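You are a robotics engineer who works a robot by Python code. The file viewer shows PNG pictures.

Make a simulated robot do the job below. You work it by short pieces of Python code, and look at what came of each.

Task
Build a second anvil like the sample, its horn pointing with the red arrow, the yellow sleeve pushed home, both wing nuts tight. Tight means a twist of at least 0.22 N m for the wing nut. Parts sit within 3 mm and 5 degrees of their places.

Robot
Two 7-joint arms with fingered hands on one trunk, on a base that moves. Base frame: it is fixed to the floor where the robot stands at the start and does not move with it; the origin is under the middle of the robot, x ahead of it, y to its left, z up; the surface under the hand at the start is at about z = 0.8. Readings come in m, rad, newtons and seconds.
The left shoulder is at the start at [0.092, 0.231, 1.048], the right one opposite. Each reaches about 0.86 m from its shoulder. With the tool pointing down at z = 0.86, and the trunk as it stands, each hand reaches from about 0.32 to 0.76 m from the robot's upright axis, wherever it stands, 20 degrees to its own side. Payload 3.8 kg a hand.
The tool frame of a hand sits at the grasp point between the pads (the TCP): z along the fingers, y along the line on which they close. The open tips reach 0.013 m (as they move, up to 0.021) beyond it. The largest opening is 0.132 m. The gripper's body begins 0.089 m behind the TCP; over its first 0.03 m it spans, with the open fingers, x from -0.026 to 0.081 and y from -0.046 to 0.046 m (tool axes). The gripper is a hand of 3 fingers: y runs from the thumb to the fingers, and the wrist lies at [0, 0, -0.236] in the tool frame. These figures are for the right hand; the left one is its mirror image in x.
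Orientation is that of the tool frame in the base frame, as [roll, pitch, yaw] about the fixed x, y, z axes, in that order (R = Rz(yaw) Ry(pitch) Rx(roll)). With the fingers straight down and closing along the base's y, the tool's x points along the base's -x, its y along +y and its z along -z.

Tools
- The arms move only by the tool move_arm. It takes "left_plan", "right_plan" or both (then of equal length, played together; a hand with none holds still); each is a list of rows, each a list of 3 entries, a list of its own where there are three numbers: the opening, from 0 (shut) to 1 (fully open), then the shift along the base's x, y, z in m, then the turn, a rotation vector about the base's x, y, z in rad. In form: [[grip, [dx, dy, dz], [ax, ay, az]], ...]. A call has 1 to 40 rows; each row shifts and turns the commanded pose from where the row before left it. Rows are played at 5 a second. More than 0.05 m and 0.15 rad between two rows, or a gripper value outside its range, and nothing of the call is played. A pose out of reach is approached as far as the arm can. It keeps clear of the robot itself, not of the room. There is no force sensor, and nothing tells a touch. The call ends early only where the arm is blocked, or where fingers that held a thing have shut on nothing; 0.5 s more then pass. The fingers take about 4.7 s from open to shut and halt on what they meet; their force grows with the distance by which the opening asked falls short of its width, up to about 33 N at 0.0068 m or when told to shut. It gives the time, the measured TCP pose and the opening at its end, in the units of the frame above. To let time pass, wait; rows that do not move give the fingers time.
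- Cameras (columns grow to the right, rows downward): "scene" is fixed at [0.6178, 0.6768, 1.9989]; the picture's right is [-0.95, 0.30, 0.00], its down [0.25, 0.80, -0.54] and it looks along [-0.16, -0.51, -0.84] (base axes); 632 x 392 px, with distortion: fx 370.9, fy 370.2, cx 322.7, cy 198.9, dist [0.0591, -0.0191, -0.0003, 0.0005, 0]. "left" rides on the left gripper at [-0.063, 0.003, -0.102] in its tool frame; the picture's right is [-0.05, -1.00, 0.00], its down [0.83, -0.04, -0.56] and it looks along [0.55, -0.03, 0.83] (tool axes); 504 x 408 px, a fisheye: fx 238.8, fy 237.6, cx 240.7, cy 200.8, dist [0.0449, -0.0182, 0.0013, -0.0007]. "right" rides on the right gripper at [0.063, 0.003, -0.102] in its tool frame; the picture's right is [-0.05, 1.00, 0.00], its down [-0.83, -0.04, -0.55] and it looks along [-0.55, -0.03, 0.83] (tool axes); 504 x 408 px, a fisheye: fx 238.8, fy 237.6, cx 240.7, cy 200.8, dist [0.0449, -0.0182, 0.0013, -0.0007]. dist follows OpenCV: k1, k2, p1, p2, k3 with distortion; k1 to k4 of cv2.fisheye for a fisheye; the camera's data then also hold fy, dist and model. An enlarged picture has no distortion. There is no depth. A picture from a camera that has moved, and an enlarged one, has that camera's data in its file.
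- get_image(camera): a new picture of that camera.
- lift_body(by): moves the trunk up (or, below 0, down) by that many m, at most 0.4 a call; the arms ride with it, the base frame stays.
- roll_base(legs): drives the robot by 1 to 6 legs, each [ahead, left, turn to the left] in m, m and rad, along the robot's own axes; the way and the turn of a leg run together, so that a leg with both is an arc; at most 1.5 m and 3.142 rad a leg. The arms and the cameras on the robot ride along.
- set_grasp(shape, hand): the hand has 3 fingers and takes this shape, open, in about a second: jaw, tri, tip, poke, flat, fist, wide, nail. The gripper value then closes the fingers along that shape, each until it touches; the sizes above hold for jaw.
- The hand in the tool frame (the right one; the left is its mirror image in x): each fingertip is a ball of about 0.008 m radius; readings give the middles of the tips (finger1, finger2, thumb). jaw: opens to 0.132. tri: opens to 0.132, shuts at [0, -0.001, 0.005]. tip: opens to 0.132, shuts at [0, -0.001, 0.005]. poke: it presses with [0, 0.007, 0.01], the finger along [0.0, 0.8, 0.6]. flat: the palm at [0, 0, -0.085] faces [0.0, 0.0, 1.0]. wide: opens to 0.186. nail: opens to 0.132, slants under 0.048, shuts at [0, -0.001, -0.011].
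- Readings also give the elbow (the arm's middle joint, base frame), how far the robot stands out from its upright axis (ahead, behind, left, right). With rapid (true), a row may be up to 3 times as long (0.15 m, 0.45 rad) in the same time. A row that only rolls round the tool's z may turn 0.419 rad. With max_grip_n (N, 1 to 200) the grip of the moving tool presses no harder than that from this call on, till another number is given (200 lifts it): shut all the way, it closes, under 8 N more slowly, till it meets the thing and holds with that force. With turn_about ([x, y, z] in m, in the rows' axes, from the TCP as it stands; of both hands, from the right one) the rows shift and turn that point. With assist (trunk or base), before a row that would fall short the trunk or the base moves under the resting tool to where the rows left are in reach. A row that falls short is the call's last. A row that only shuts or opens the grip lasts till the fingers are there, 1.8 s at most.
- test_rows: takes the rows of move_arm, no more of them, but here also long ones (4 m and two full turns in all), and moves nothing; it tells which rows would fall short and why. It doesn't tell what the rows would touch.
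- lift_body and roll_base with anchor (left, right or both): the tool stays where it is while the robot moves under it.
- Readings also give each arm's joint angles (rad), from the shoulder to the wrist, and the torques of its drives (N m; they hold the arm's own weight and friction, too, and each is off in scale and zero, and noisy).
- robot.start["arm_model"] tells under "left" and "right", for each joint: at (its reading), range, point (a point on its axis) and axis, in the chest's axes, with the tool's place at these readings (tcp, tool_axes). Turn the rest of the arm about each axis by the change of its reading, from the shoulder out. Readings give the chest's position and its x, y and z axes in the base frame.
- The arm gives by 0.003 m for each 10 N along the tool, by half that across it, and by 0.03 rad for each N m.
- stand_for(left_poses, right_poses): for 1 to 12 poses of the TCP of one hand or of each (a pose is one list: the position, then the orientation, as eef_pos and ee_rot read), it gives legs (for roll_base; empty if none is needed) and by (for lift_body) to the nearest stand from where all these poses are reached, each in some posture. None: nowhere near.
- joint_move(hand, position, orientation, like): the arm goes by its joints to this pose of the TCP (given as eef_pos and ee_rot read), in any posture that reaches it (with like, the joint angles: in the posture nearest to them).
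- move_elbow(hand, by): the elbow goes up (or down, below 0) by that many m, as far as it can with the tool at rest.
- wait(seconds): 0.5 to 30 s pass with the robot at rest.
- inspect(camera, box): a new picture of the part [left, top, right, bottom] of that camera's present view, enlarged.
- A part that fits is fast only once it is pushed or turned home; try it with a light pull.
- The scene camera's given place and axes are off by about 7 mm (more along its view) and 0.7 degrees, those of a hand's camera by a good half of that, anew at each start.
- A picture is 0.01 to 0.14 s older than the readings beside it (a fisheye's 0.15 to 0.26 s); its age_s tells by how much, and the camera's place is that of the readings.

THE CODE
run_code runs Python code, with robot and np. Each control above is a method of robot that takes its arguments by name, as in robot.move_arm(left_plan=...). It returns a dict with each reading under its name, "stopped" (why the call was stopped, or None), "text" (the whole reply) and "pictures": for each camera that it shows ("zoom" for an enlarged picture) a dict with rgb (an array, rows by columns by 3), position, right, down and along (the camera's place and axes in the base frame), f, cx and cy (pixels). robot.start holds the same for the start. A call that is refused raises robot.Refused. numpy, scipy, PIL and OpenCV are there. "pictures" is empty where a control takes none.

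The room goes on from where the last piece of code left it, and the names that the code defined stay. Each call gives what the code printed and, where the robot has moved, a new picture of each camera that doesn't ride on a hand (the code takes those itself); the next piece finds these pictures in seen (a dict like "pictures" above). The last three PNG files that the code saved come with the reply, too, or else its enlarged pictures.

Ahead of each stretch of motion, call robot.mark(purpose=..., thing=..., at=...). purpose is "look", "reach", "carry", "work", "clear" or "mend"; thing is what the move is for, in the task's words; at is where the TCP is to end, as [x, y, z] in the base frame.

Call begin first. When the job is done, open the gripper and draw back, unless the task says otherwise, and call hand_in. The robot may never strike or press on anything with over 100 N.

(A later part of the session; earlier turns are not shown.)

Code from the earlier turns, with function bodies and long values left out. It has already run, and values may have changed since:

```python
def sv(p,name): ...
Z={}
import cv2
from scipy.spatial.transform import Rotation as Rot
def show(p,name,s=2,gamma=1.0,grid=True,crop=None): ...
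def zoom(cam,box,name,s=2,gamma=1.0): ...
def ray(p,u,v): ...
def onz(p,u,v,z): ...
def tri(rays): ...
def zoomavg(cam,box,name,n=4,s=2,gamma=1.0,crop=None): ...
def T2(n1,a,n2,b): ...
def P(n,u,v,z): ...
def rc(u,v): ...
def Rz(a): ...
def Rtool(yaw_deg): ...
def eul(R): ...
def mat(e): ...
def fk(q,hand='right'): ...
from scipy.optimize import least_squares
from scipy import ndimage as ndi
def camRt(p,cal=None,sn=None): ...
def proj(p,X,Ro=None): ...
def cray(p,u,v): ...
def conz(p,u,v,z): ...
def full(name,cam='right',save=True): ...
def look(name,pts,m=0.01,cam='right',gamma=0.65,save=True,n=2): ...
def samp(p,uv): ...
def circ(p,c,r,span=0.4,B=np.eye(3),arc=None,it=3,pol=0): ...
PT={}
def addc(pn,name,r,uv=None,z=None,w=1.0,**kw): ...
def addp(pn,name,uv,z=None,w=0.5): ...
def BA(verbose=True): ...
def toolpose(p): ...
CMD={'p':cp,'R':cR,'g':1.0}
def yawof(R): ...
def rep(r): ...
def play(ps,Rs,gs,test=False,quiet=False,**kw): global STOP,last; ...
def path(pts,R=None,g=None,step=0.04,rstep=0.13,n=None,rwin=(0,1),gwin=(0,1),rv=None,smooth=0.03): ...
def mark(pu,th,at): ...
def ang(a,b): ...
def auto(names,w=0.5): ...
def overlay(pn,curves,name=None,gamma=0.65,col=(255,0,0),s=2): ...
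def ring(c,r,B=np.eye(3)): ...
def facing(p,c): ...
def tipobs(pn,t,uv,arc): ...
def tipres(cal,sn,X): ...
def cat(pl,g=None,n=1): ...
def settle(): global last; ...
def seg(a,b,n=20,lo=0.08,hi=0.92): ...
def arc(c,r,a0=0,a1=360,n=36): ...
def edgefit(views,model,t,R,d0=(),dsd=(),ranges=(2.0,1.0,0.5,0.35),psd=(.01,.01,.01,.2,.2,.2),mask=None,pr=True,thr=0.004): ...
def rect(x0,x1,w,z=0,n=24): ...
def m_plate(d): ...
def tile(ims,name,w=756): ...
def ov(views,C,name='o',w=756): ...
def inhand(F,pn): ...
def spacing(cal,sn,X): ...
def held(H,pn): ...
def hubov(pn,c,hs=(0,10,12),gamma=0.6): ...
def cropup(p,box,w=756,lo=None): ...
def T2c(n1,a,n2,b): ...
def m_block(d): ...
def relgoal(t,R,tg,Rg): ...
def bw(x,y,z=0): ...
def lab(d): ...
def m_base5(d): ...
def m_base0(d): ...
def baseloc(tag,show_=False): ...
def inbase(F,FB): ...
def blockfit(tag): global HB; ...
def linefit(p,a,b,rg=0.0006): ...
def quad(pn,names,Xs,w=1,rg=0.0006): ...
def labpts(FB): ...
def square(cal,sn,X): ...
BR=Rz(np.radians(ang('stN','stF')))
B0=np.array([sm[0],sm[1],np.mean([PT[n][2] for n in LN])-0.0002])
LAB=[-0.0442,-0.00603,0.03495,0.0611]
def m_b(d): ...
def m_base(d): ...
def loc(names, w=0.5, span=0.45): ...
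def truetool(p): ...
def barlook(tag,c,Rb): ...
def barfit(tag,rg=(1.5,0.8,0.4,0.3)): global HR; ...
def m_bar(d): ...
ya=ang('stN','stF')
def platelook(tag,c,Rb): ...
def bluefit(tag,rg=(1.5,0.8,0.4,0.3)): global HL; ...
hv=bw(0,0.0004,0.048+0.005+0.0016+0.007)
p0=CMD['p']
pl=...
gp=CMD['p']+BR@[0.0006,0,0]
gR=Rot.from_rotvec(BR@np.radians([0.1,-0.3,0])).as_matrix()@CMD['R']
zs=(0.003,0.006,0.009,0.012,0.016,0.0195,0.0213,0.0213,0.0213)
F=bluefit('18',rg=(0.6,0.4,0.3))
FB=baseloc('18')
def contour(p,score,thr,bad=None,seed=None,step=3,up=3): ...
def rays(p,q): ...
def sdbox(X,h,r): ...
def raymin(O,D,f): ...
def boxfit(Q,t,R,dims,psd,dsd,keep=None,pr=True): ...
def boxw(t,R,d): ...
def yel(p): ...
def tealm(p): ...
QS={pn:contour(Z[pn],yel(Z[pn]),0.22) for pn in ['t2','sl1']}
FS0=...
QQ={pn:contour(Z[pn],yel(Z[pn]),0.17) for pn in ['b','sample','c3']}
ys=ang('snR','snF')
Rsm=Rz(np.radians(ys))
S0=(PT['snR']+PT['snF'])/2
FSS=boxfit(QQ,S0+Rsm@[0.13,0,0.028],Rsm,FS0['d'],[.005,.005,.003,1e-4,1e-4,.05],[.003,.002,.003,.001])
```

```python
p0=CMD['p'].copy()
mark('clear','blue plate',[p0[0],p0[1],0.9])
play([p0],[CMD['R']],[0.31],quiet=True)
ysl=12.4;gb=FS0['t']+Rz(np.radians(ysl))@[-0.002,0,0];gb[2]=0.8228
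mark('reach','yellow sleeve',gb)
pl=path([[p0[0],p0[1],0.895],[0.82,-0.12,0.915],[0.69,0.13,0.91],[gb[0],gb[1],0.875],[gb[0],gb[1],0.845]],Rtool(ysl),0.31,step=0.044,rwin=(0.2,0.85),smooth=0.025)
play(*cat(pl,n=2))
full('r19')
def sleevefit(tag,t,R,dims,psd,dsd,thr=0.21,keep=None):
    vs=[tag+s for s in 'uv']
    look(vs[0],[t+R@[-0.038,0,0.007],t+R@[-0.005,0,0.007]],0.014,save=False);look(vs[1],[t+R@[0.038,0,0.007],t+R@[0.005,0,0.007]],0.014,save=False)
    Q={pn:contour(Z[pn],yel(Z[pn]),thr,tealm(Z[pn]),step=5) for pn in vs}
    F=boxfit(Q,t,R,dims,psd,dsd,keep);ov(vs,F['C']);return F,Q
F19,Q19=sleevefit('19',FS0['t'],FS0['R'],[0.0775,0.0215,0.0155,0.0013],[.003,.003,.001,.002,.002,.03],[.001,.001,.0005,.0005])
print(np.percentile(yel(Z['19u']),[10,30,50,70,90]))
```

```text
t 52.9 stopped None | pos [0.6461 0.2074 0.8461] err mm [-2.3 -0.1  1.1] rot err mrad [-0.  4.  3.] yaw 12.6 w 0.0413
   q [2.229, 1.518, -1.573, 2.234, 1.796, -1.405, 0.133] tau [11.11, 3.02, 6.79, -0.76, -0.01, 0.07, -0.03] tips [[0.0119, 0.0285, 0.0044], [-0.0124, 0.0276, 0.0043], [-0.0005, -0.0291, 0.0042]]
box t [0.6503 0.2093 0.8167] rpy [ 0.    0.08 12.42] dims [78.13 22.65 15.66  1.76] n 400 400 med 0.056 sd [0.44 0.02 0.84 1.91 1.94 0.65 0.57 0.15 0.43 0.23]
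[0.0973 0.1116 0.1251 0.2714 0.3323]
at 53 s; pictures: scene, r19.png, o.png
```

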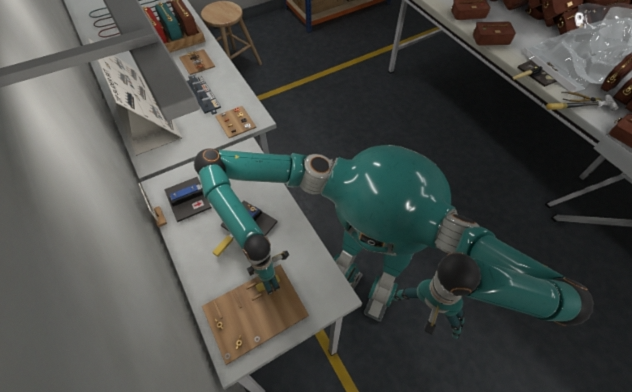

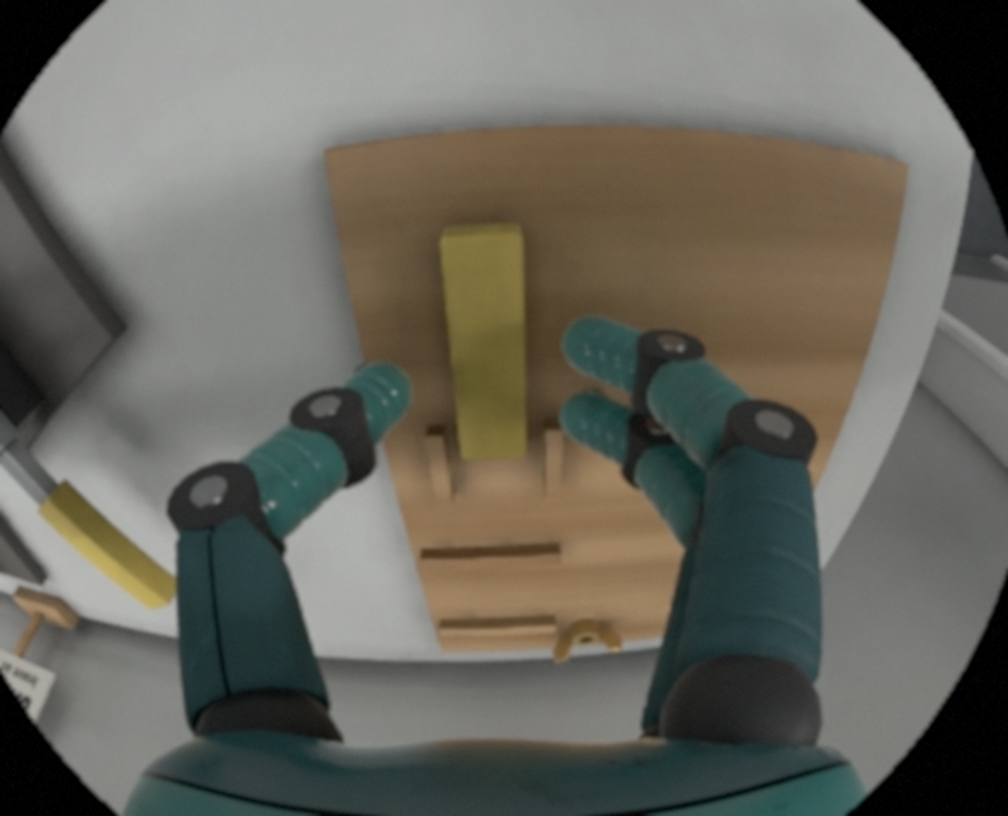

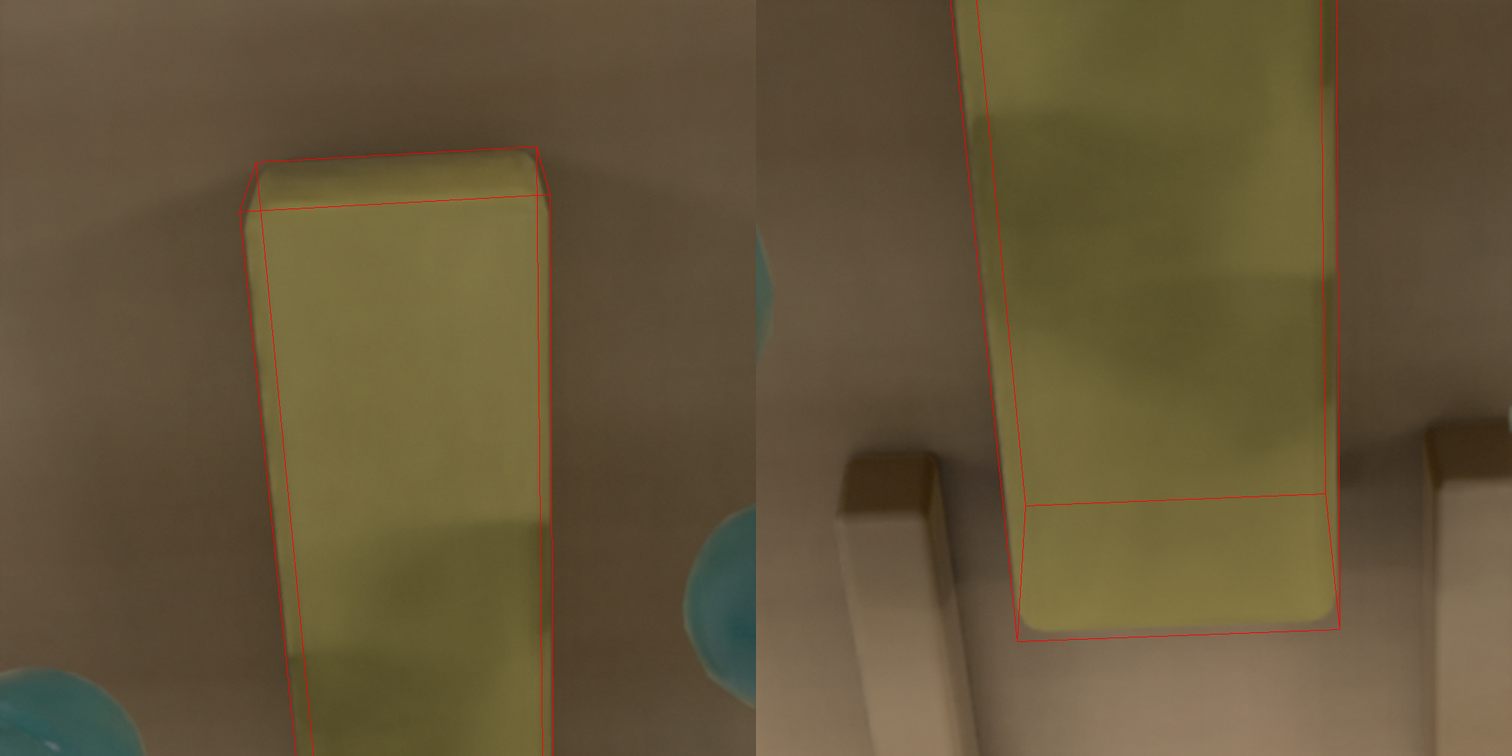

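```python
tp,tR=toolpose(Z['r19']);off=Rz(np.radians(ysl)).T@(F19['t']-tp);print(off)
gb=CMD['p']+Rz(np.radians(ysl))@[0,off[1]-0.0002,0];gb[2]=0.8228
play(*cat(cat(path([gb],g=0.27,step=0.009)),0.0),max_grip_n=200)
full('r20',save=False);loc(['n1'])
F20,Q20=sleevefit('20',F19['t'],F19['R'],[0.078,0.0225,0.016,0.0018],[.003,.003,.0005,.002,.002,.03],[.001,.001,.0005,.0005]);HV=inhand(F20,'r20')
```

```text
[ 0.0026  0.0005 -0.0299]
t 55.5 stopped None | pos [0.6493 0.2077 0.8233] err mm [ 0.9 -0.1  0.5] rot err mrad [-0.  4.  3.] yaw 12.6 w 0.0186
   q [2.178, 1.503, -1.59, 2.239, 1.738, -1.361, 0.147] tau [10.23, 2.52, 6.6, -0.84, -0.03, 0.07, 0.0] tips [[0.0122, 0.0165, 0.0049], [-0.0118, 0.0169, 0.0045], [-0.0002, -0.0164, 0.0025]]
seen tool [0.6496 0.2078 0.8224] minus cmd mm [ 1.2   0.   -0.44] rot mrad [-0.7  1.2  2.5]
box t [0.6512 0.2086 0.8167] rpy [-0.06  0.17 12.68] dims [77.84 22.51 15.87  1.87] n 288 340 med 0.094 sd [0.31 0.03 0.47 1.96 1.93 0.77 0.49 0.12 0.42 0.26]
in hand t mm [ 1.82  0.44 -5.63] rpy [-0.03  0.09  0.14]
at 55 s; pictures: scene, o.png
```

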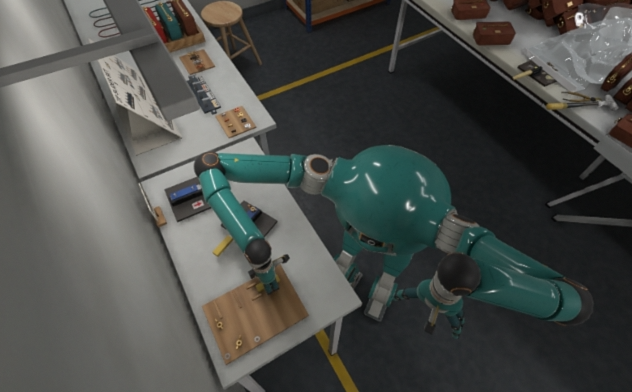

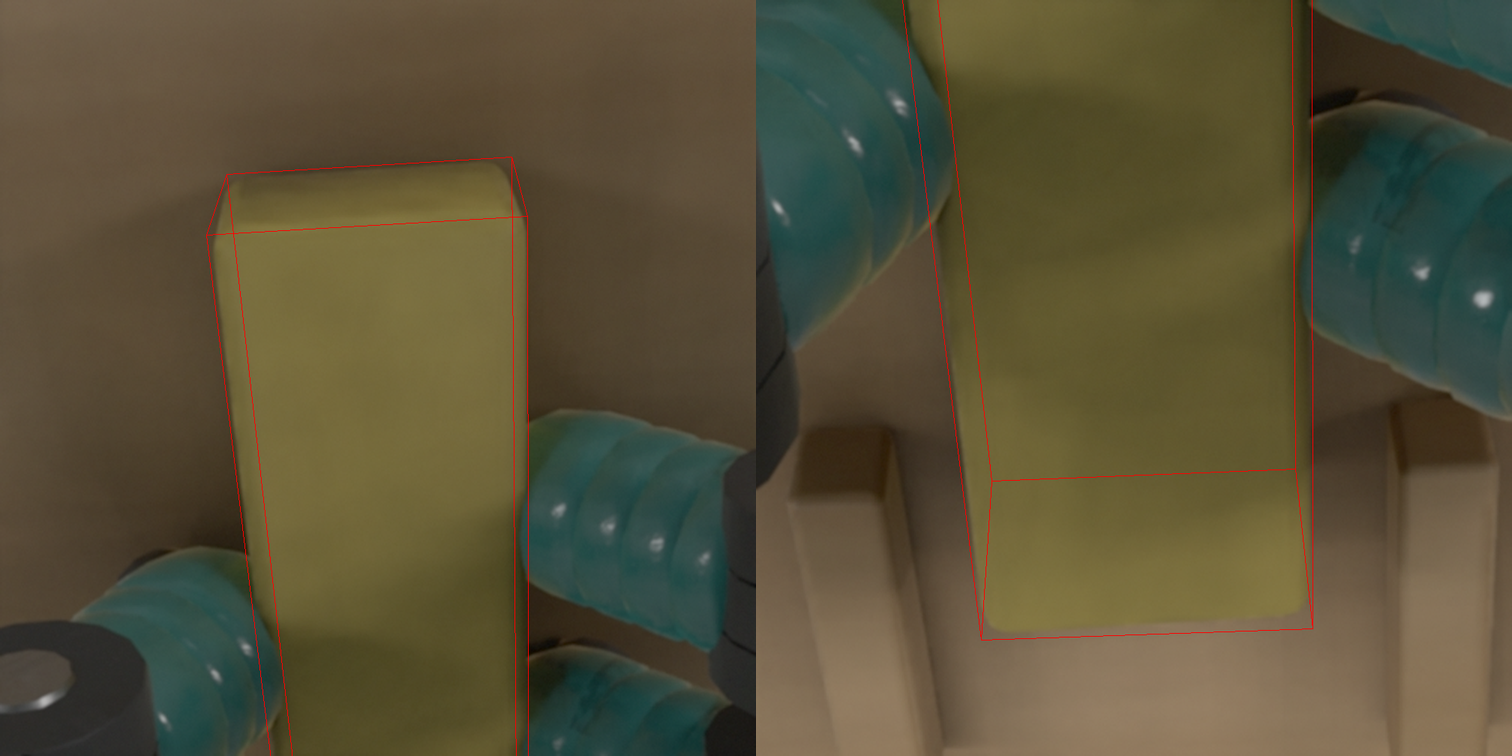

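```python
mark('carry','yellow sleeve',bw(-0.224,-0.0004,0.034))
hv=bw(-0.224,-0.0002,0.034);p0=CMD['p']
pl=path([[p0[0],p0[1],0.87],[0.64,0.08,0.912],[0.635,-0.15,0.912],hv+[-0.003,0,0.025],hv],Rtool(ya-0.4),step=0.04,rwin=(0.1,0.9),smooth=0.025)
play(*pl,test=True)
play(*cat(pl,n=2))
full('r21')
look('sw',PT['snR']-[0,0,0.008],0.01)
look('tip21',[bw(-0.185,0,0.036),bw(-0.14,0,0.033)],0.012)
```

```text
16 rows every row is in reach
right fingertips at the last pose, as now bent (base frame): [[0.632, -0.245, 0.844], [0.655, -0.239, 0.844], [0.65, -0.274, 0.846]]
t 61.4 stopped None | pos [ 0.6482 -0.2575  0.8488] err mm [ 0.6  0.3 -0. ] rot err mrad [ 3.  0. -6.] yaw 10.9 w 0.019
   q [-0.838, 0.794, 1.47, 2.21, 1.674, -1.754, -1.253] tau [-8.66, 5.0, 7.36, 0.21, -0.05, -0.01, 0.09] tips [[0.0122, 0.0165, 0.0049], [-0.0118, 0.0169, 0.0045], [-0.0002, -0.0164, 0.0025]]
at 61 s; pictures: scene, r21.png, sw.png, tip21.png
```

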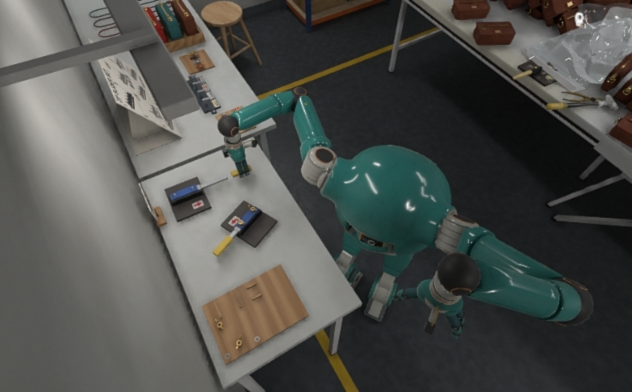

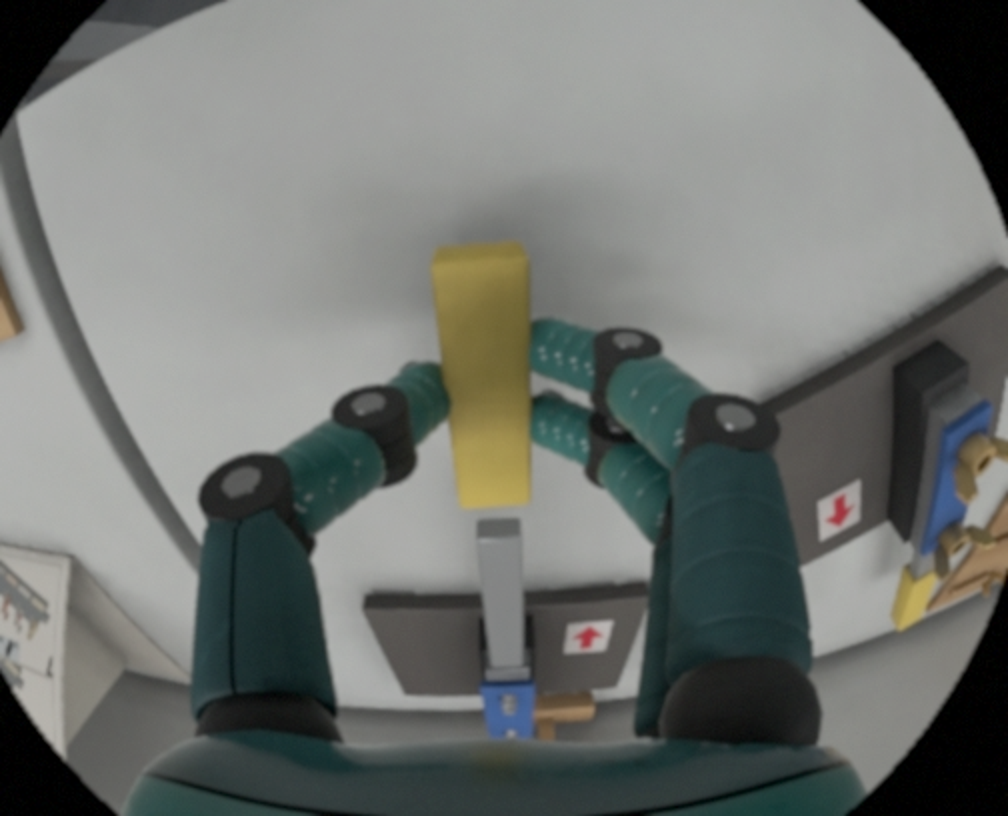

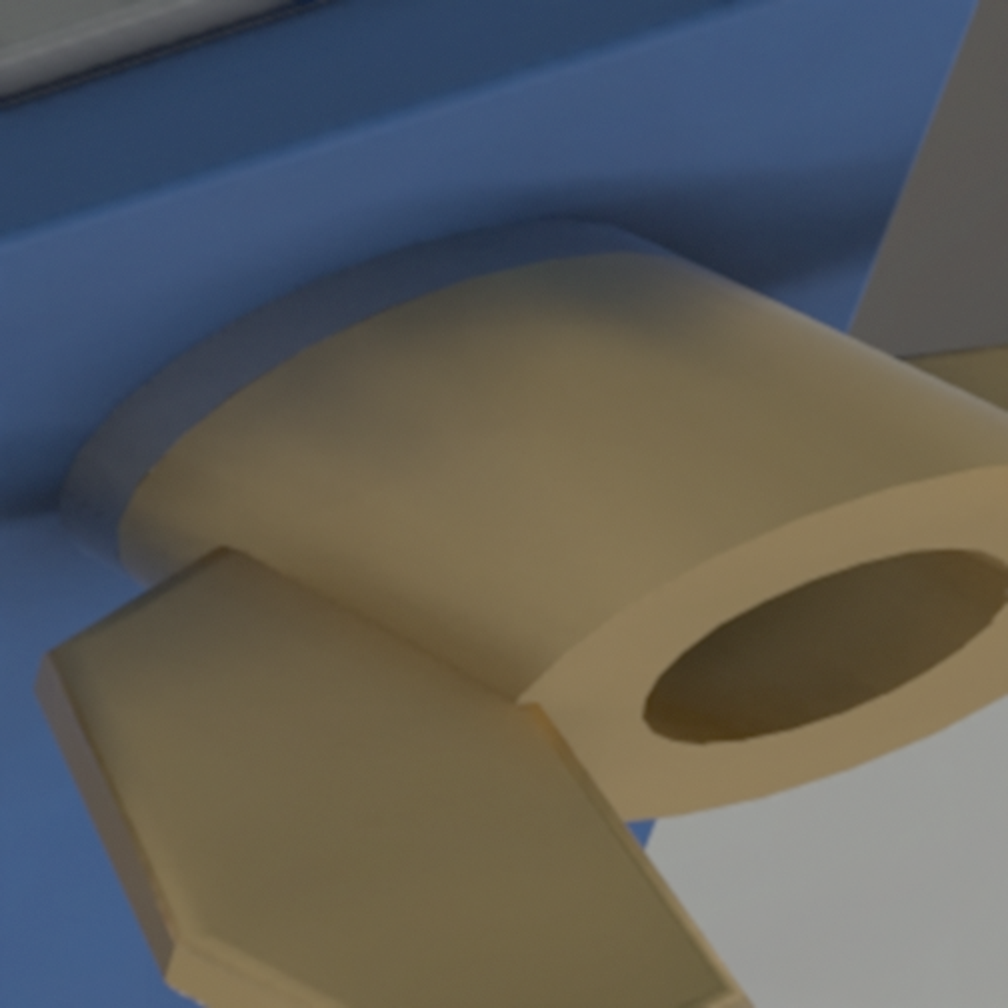

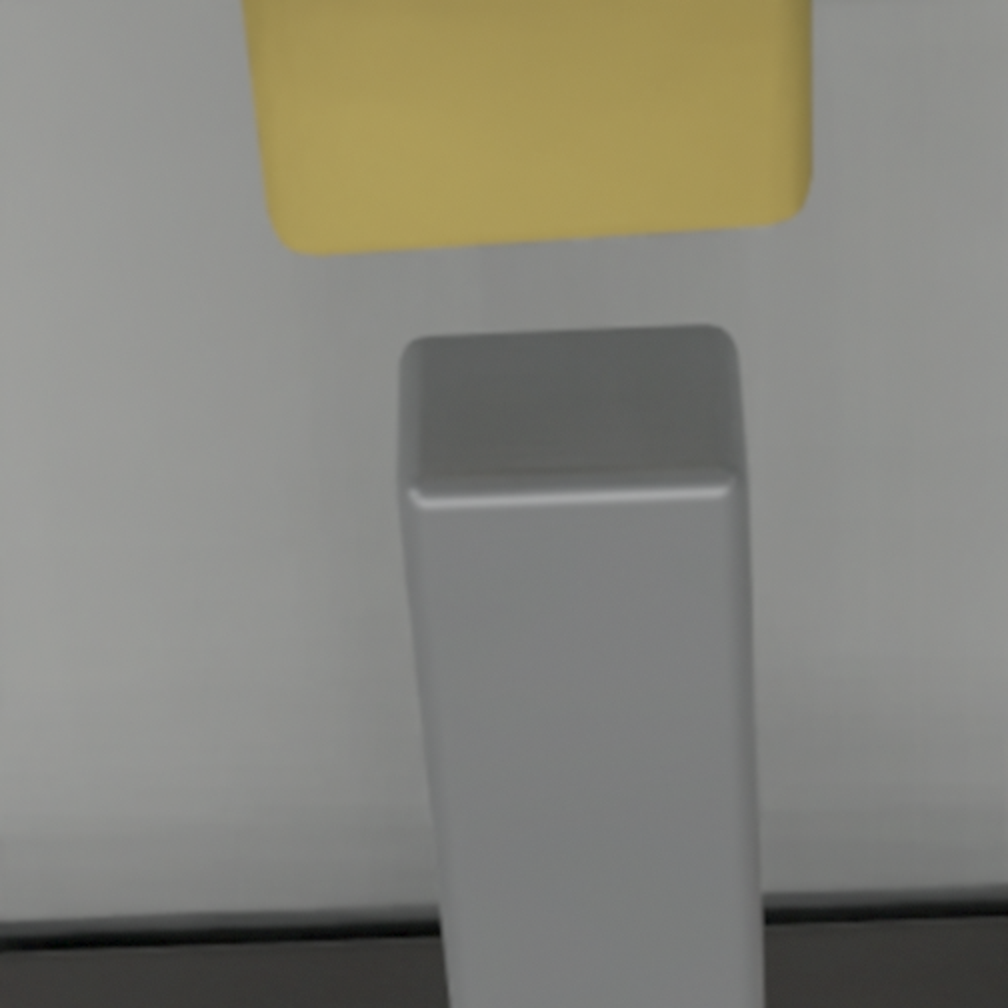

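```python
def sil2(c,h,r):
    out=[];c=np.array(c);d0=-c/np.linalg.norm(c);n0=np.array([-d0[1],d0[0]])
    for s in(-1,1):
        best=None
        for a in(-1,1):
            for b in(-1,1):
                k_=np.array([a*(h[0]-r),b*(h[1]-r)]);d=(k_-c)/np.linalg.norm(k_-c);pt=k_+s*r*np.array([-d[1],d[0]]);v=s*((pt-c)@n0)/((pt-c)@d0)
                if best is None or v>best[0]:best=(v,pt)
        out.append(best[1])
    return out
def camin(pn,t,R): return R.T@(camRt(Z[pn])[1]-t)
def silx(cam,w,h,r,x0,x1,n=30): return [seg([x0,y,z],[x1,y,z],n,0,1) for y,z in sil2(cam[1:],(w/2,h/2),r)]
def sily(cam,l,h,r,y0,y1,n=14): return [seg([x,y0,z],[x,y1,z],n,0,1) for x,z in sil2(cam[[0,2]],(l/2,h/2),r)]
FB=baseloc('21',True)
c,Rb=held(HV,'r21');SD=[0.078,0.0225,0.016,0.0018]
F,Q=sleevefit('21',c,Rb,F20['d'],[.001,.001,.001,.02,.02,.03],[1e-5]*4,thr=0.17);H21=inhand(F,'r21');inbase(F,FB)
hc=FB['t']+FB['R']@[-0.1125,0,0.028];cam=camin('tip21',hc,BR)
look('tip21b',[bw(-0.14,0,0.033),bw(-0.065,0,0.033)],0.01,save=False)
def m_horn(d): return silx(cam,d[0],0.010,0.0012,-0.05,0.045,40)+[min(sily(cam,0.105,0.010,0.0012,-0.006,0.006),key=lambda s:s[0,0])]
FH=edgefit(['tip21','tip21b'],m_horn,hc,FB['R'],[0.016],[.001],psd=(.003,.003,1e-5,1e-4,1e-4,.03),thr=0.002);inbase(FH,FB);ov(['tip21','tip21b'],FH['C'],'oh')
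look('sc21',[bw(-0.25,0,0.03),bw(-0.1,0,0.03)],0.01,cam='scene',n=4)
print('mouth rel tip',FH['R'].T@(F['t']+F['R']@[0.039,0,0]-FH['t']-FH['R']@[-0.0525,0,0])*1e3,np.degrees(eul(FH['R'].T@F['R'])))
```

```text
fit t [ 0.8679 -0.2103  0.8137] rpy deg [-0.14  0.01 11.62] dims [] n 137 med 0.025 mm sd [0.1  0.03 0.02 0.66 0.51 0.34]
box t [ 0.65   -0.2553  0.8415] rpy [-2.   -1.3  11.22] dims [77.84 22.51 15.87  1.87] n 287 303 med 0.052 sd [0.05 0.03 0.14 5.68 3.38 0.72 0.01 0.01 0.01 0.01]
in hand t mm [ 2.2   0.25 -6.63] rpy [-2.12 -1.19  0.25]
in base mm [-222.56   -0.3    27.77] rpy [-1.87 -1.31 -0.4 ]
fit t [ 0.7575 -0.233   0.8417] rpy deg [-0.14  0.01 11.49] dims [16.09] n 113 med 0.046 mm sd [0.03 0.01 0.01 0.1  0.1  0.37]
in base mm [-112.78   -0.07   28.  ] rpy [-0.   -0.   -0.13]
mouth rel tip [-18.2852  -0.6731   0.6651] [-1.8678 -1.3113 -0.2726]
at 61 s; pictures: o.png, oh.png, sc21.png
```

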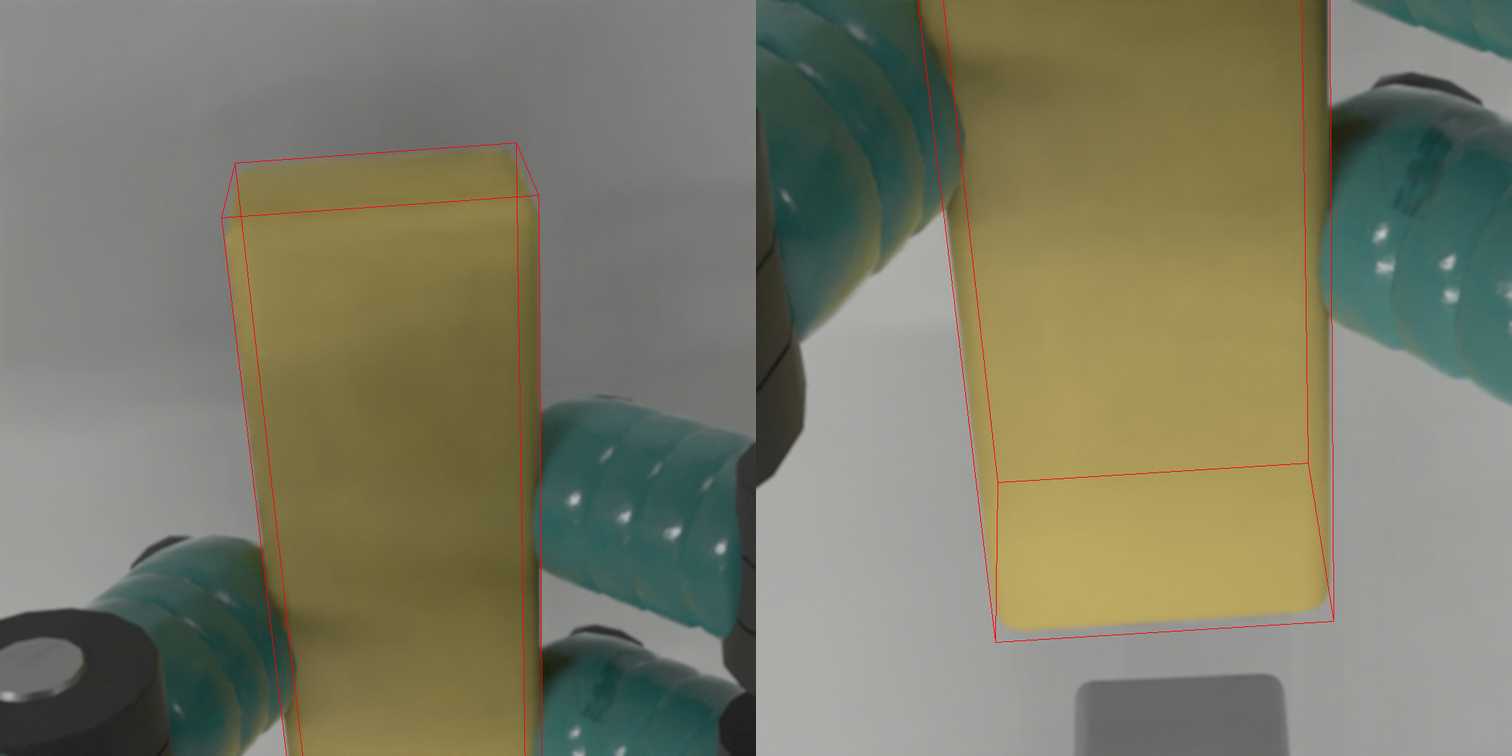

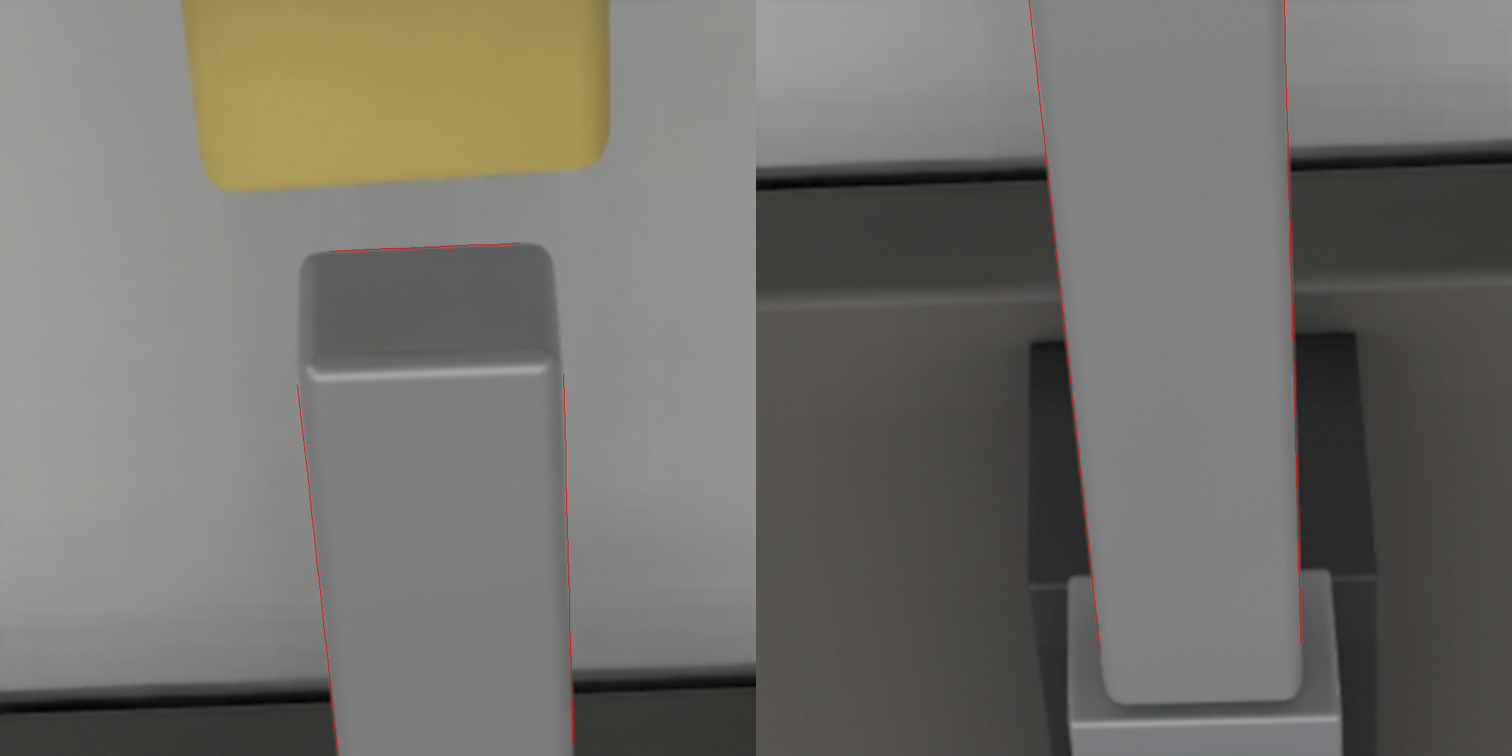

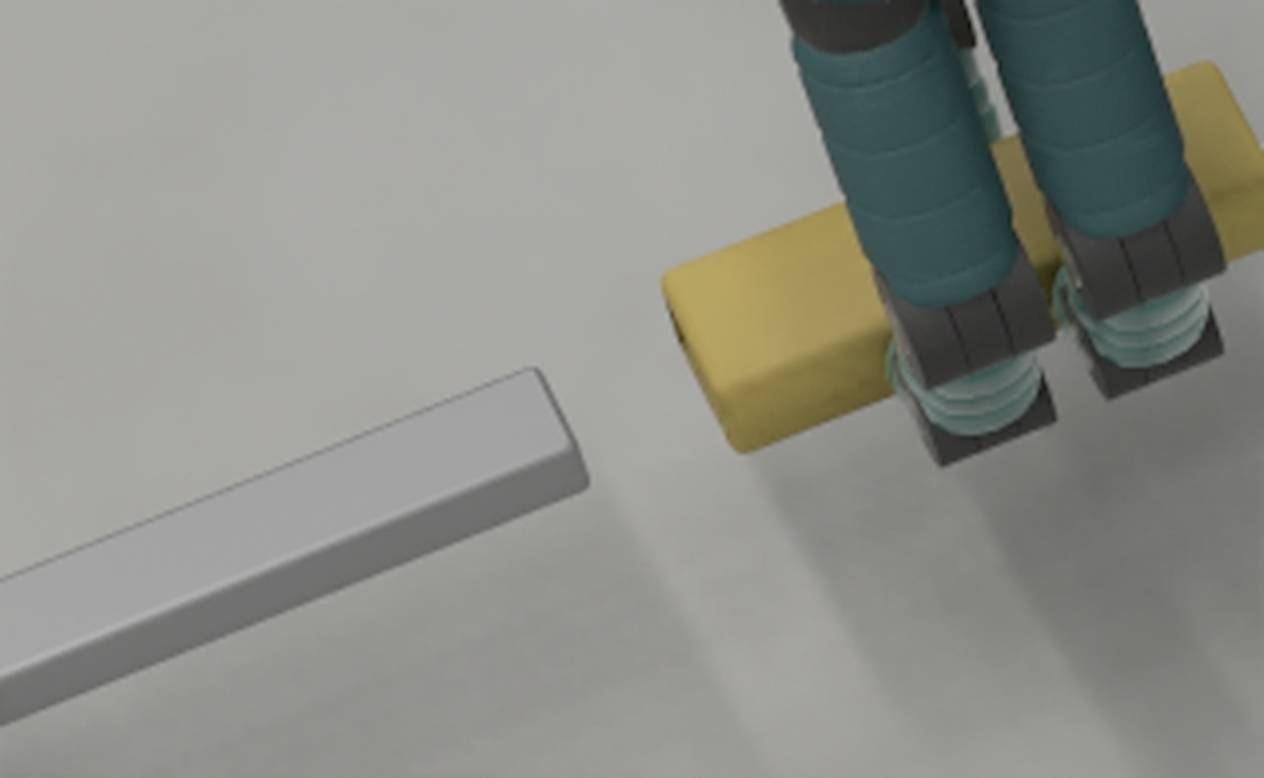

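```python
def scenecheck(pn,F,FH):
    cam=camin(pn,FH['t'],FH['R'])
    G=edgefit([pn],lambda d:silx(cam,d[0],0.010,0.0012,-0.05,0.02,40),FH['t'],FH['R'],[0.016],[.001],psd=(1e-5,1e-5,.005,1e-5,.03,1e-5),ranges=(2.5,1.5,1))
    cam2=camin(pn,F['t'],F['R'])
    H=edgefit([pn],lambda d:silx(cam2,d[0],0.016,0.0018,0.018,0.036,20)+silx(cam2,d[0],0.016,0.0018,-0.036,-0.0335,8),F['t']+G['t']-FH['t'],F['R'],[0.0225],[.001],psd=(1e-5,1e-5,.005,1e-5,.05,1e-5),ranges=(1.5,1,1))
    print('scene: mouth rel tip',G['R'].T@(H['t']+H['R']@[0.039,0,0]-G['t']-G['R']@[-0.0525,0,0])*1e3,np.degrees(eul(G['R'].T@H['R'])))
    overlay(pn,G['C']+H['C'],'osc')
scenecheck('sc21',F,FH)
F2=boxfit(Q,c,Rb,F20['d'],[.001,.001,.001,.03,.03,.03],[.0005,.0005,.0003,.0003]);inhand(F2,'r21');inbase(F2,FB)
```

```text
fit t [ 0.7575 -0.233   0.8447] rpy deg [-0.14 -0.06 11.49] dims [15.81] n 78 med 0.035 mm sd [0.01 0.01 0.02 0.01 0.74 0.01]
fit t [ 0.65   -0.2553  0.8447] rpy deg [-2.   -0.25 11.18] dims [22.08] n 50 med 0.032 mm sd [0.01 0.01 0.03 0.01 0.77 0.01]
scene: mouth rel tip [-18.2805  -0.6889   0.2619] [-1.8677 -0.1929 -0.307 ]
box t [ 0.6497 -0.2554  0.8425] rpy [-2.14 -0.11 11.16] dims [77.89 22.23 15.85  1.9 ] n 287 303 med 0.014 sd [0.33 0.03 0.56 5.46 5.55 0.6  0.4  0.12 0.27 0.17]
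in hand t mm [ 1.88  0.26 -5.64] rpy [-2.25  0.01  0.18]
in base mm [-222.89   -0.29   28.77] rpy [-2.   -0.11 -0.46]
at 61 s; pictures: osc.png
```

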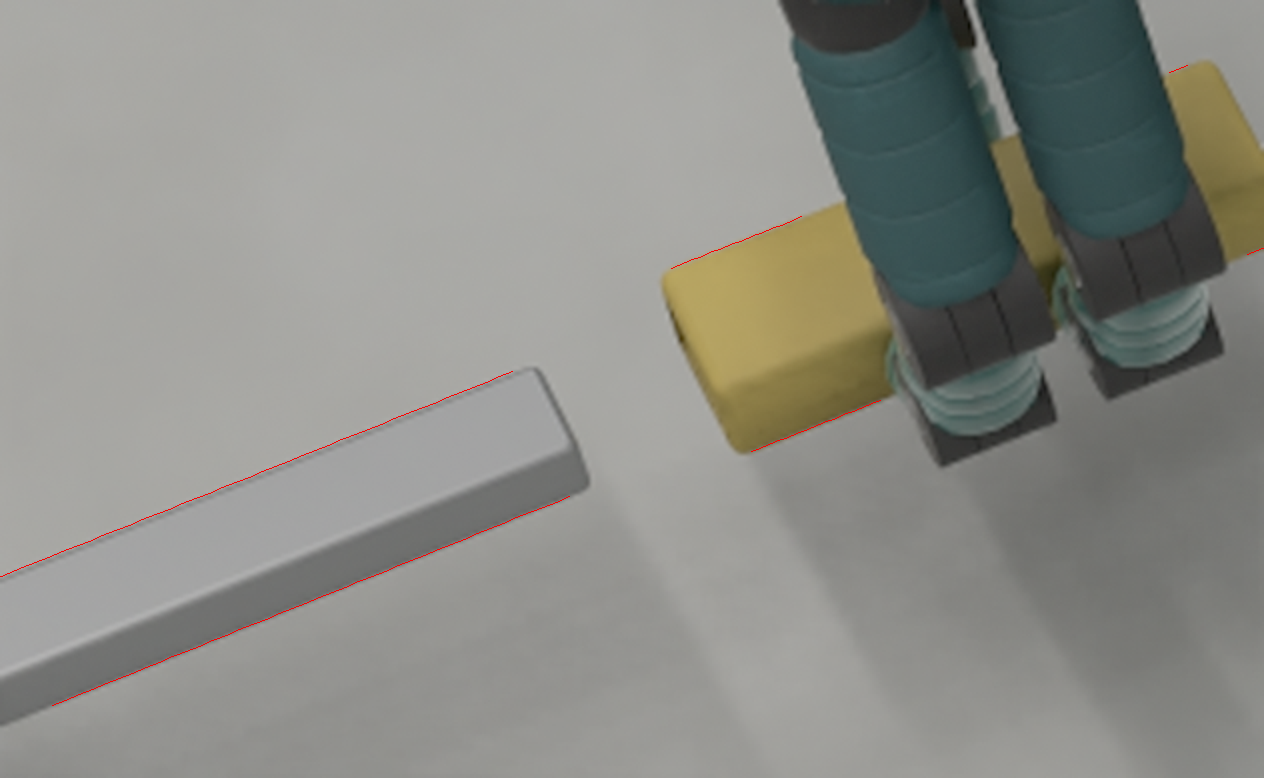

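```python
SD=[0.0782,0.0223,0.016,0.0019]
F=boxfit(Q,F2['t'],F2['R'],SD,[.001,.001,.001,.03,.03,.03],[1e-5]*4);HV=inhand(F,'r21');inbase(F,FB)
HT=FB['R'].T@(FH['t']-FB['t']);HRr=FB['R'].T@FH['R']
gp,gR=relgoal(F['t'],F['R'],FH['t']+FH['R']@[-0.0525-0.039-0.002,0,0],FH['R']);print(BR.T@(gp-CMD['p'])*1e3)
mark('work','yellow sleeve',bw(-0.131,0,0.034))
play(*cat(path([gp],gR,step=0.006),n=2))
def slv(tag):
    global HV
    full('r'+tag,save=False);c,Rb=held(HV,'r'+tag)
    F,Q=sleevefit(tag,c,Rb,SD,[.003,.001,.001,.03,.03,.03],[1e-5]*4,thr=0.17);HV=inhand(F,'r'+tag);FB=baseloc(tag);inbase(F,FB);return F,FB
F,FB=slv('22')
FH=dict(t=FB['t']+FB['R']@HT,R=FB['R']@HRr)
print('mouth rel tip',FH['R'].T@(F['t']+F['R']@[0.039,0,0]-FH['t']-FH['R']@[-0.0525,0,0])*1e3,np.degrees(eul(FH['R'].T@F['R'])))
look('sc22',[bw(-0.25,0,0.03),bw(-0.1,0,0.03)],0.01,cam='scene',n=4,save=False);scenecheck('sc22',F,FH)
```

```text
box t [ 0.65   -0.2554  0.8421] rpy [-2.22  0.   11.15] dims [78.2 22.3 16.   1.9] n 287 303 med 0.016 sd [0.05 0.03 0.13 5.41 3.06 0.59 0.01 0.01 0.01 0.01]
in hand t mm [ 2.15  0.24 -6.06] rpy [-2.33  0.11  0.18]
in base mm [-222.61   -0.31   28.34] rpy [-2.08 -0.01 -0.47]
[16.3402  0.2038 -0.4206]
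t 62.7 stopped None | pos [ 0.6631 -0.2534  0.848 ] err mm [-0.5  0.9 -0.4] rot err mrad [ 3. -3. -2.] yaw 11.4 w 0.019
   q [-0.817, 0.84, 1.454, 2.147, 1.691, -1.747, -1.271] tau [-8.49, 4.22, 7.08, 0.52, -0.01, 0.09, 0.02] tips [[0.0122, 0.0165, 0.0049], [-0.012, 0.0162, 0.0042], [-0.0002, -0.0164, 0.0025]]
box t [ 0.6668 -0.2522  0.8426] rpy [-0.29 -0.21 11.66] dims [78.2 22.3 16.   1.9] n 290 305 med 0.017 sd [0.05 0.03 0.13 5.38 3.05 0.59 0.01 0.01 0.01 0.01]
in hand t mm [ 2.14  0.23 -6.1 ] rpy [-2.35  0.06  0.21]
fit t [ 0.8686 -0.2111  0.8149] rpy deg [-0.24 -0.07 11.67] dims [] n 133 med 0.025 mm sd [0.08 0.03 0.02 0.64 0.49 0.33]
in base mm [-205.94    0.51   27.87] rpy [-0.05 -0.14 -0.01]
mouth rel tip [-1.6598  0.4439 -0.0336] [-0.0454 -0.1404  0.1212]
fit t [ 0.7581 -0.2339  0.8435] rpy deg [-0.24 -0.1  11.54] dims [15.81] n 78 med 0.037 mm sd [0.01 0.01 0.02 0.01 0.74 0.01]
fit t [ 0.6668 -0.2522  0.8434] rpy deg [-0.29 -0.34 11.66] dims [22.07] n 56 med 0.033 mm sd [0.01 0.01 0.02 0.01 0.63 0.01]
scene: mouth rel tip [-1.6603  0.4441  0.2542] [-0.0454 -0.234   0.1213]
at 63 s; pictures: scene, o.png, osc.png
```

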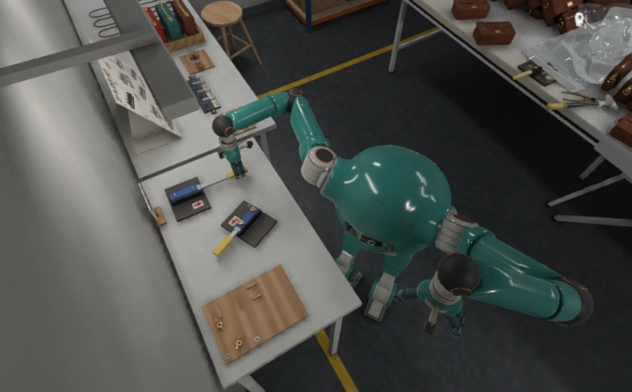

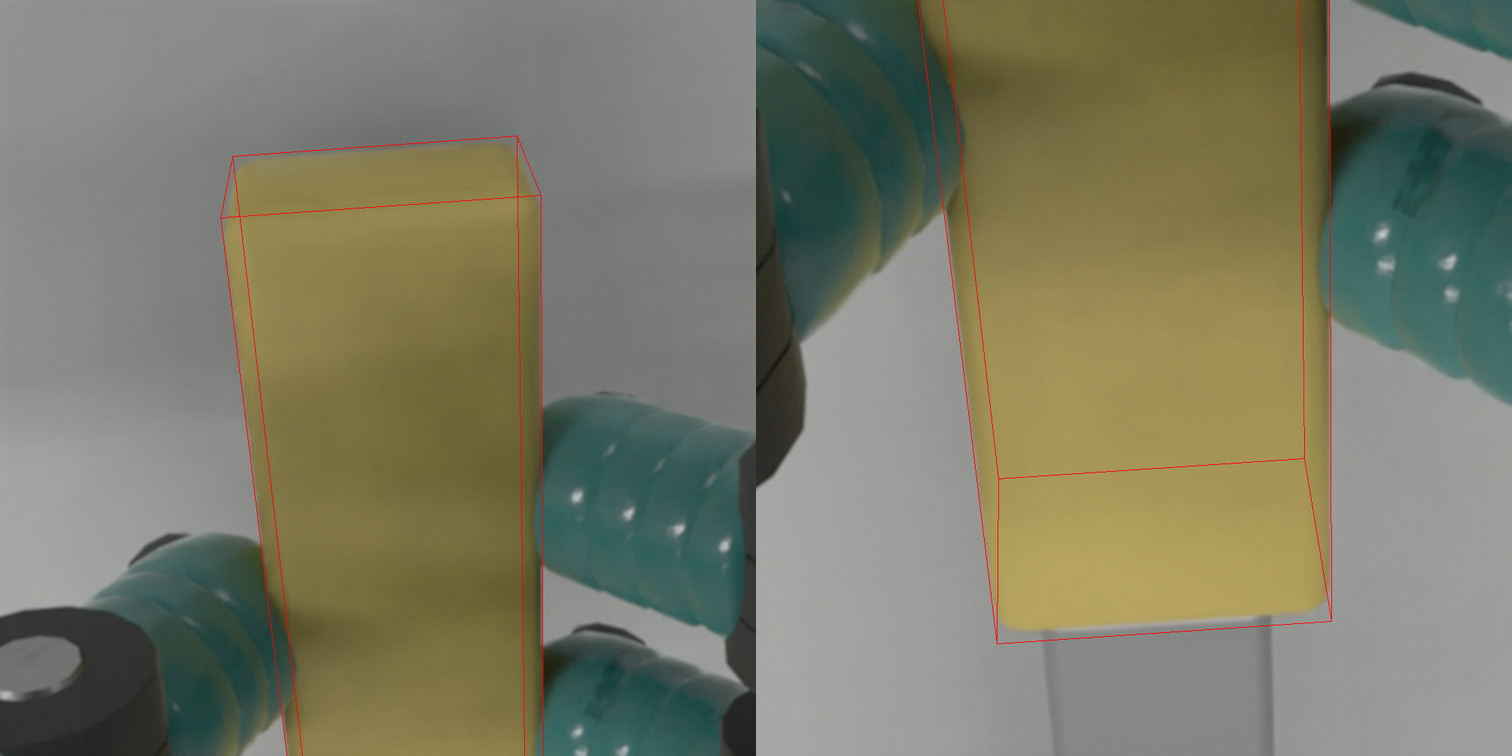

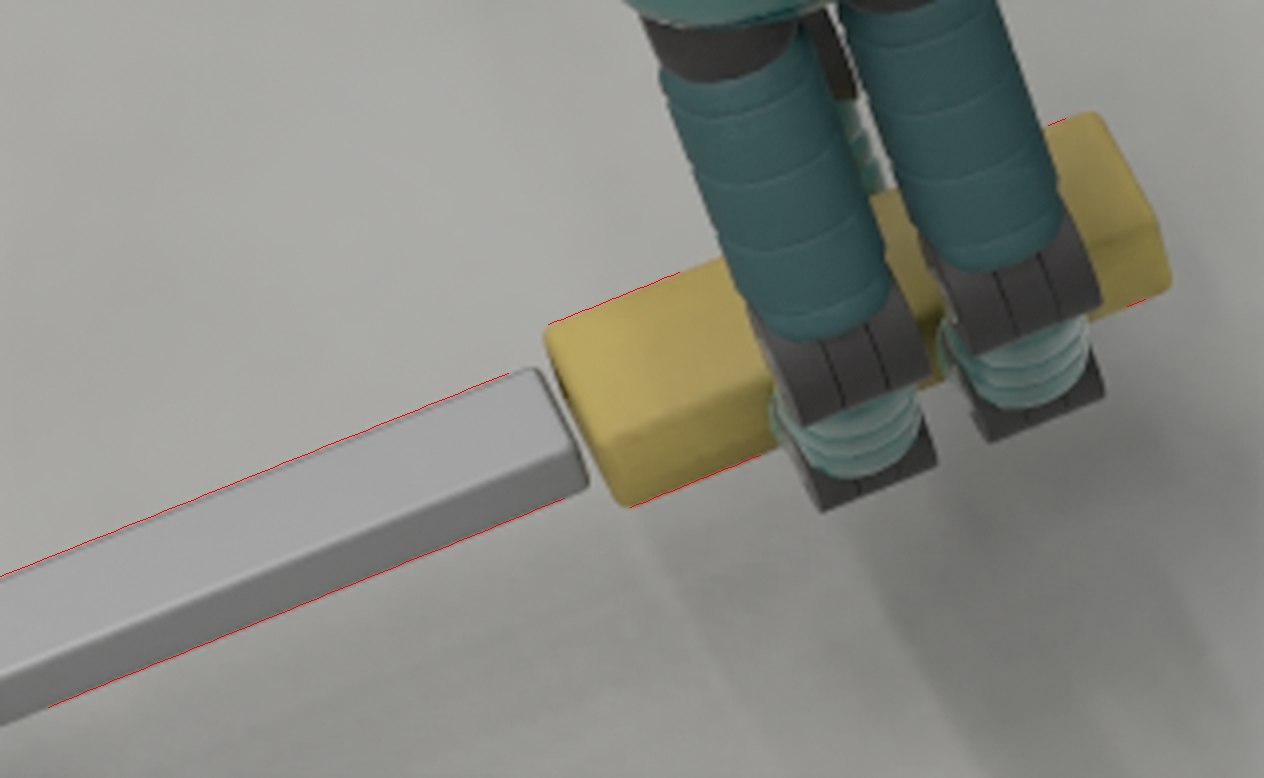

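```python
def scenebase(tag):
    look('sb'+tag,[bw(-0.025,0.048)],0.03,cam='scene',save=False)
    G=edgefit(['sb'+tag],lambda d:lab(LAB),B0,BR,psd=(.005,.005,1e-5,1e-5,1e-5,.05),ranges=(3,1.5,1),pr=False)
    print('scene: base moved mm',np.round(BR.T@(G['t']-B0)*1e3,2),'yaw %.2f'%np.degrees(eul(BR.T@G['R'])[2]));return G
scenebase('22')
gp=CMD['p']+BR@[0,-0.0004,-0.0001]
xs=(0.001,0.003,0.005,0.0075,0.010,0.010,0.010)
play([gp+BR@[x,0,0] for x in xs],[CMD['R']]*len(xs),[0]*len(xs))
F,FB=slv('23');scenebase('23')
look('sc23',[bw(-0.25,0,0.03),bw(-0.1,0,0.03)],0.01,cam='scene')
```

```text
scene: base moved mm [ 0.1   0.38 -0.  ] yaw -0.03
t 64.2 stopped None | pos [ 0.6735 -0.2515  0.8478] err mm [ 0.   1.2 -0.5] rot err mrad [ 1. -1. -4.] yaw 11.3 w 0.0191
   q [-0.812, 0.869, 1.445, 2.122, 1.688, -1.744, -1.267] tau [-7.48, 4.7, 6.76, 0.24, 0.0, 0.07, 0.02] tips [[0.0122, 0.0165, 0.0049], [-0.012, 0.0162, 0.0042], [-0.0002, -0.0164, 0.0025]]
box t [ 0.6751 -0.2506  0.8427] rpy [ 0.13  0.04 11.77] dims [78.2 22.3 16.   1.9] n 289 306 med 0.015 sd [0.05 0.03 0.13 5.36 3.03 0.59 0.01 0.01 0.01 0.01]
in hand t mm [ 2.13  0.1  -6.04] rpy [-2.02  0.2   0.33]
fit t [ 0.8679 -0.2107  0.8146] rpy deg [-0.13  0.07 11.63] dims [] n 132 med 0.026 mm sd [0.09 0.03 0.02 0.66 0.52 0.35]
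in base mm [-196.96   -0.24   27.84] rpy [ 0.26 -0.03  0.14]
scene: base moved mm [ 0.09  0.37 -0.  ] yaw -0.04
at 64 s; pictures: scene, o.png, sc23.png
```

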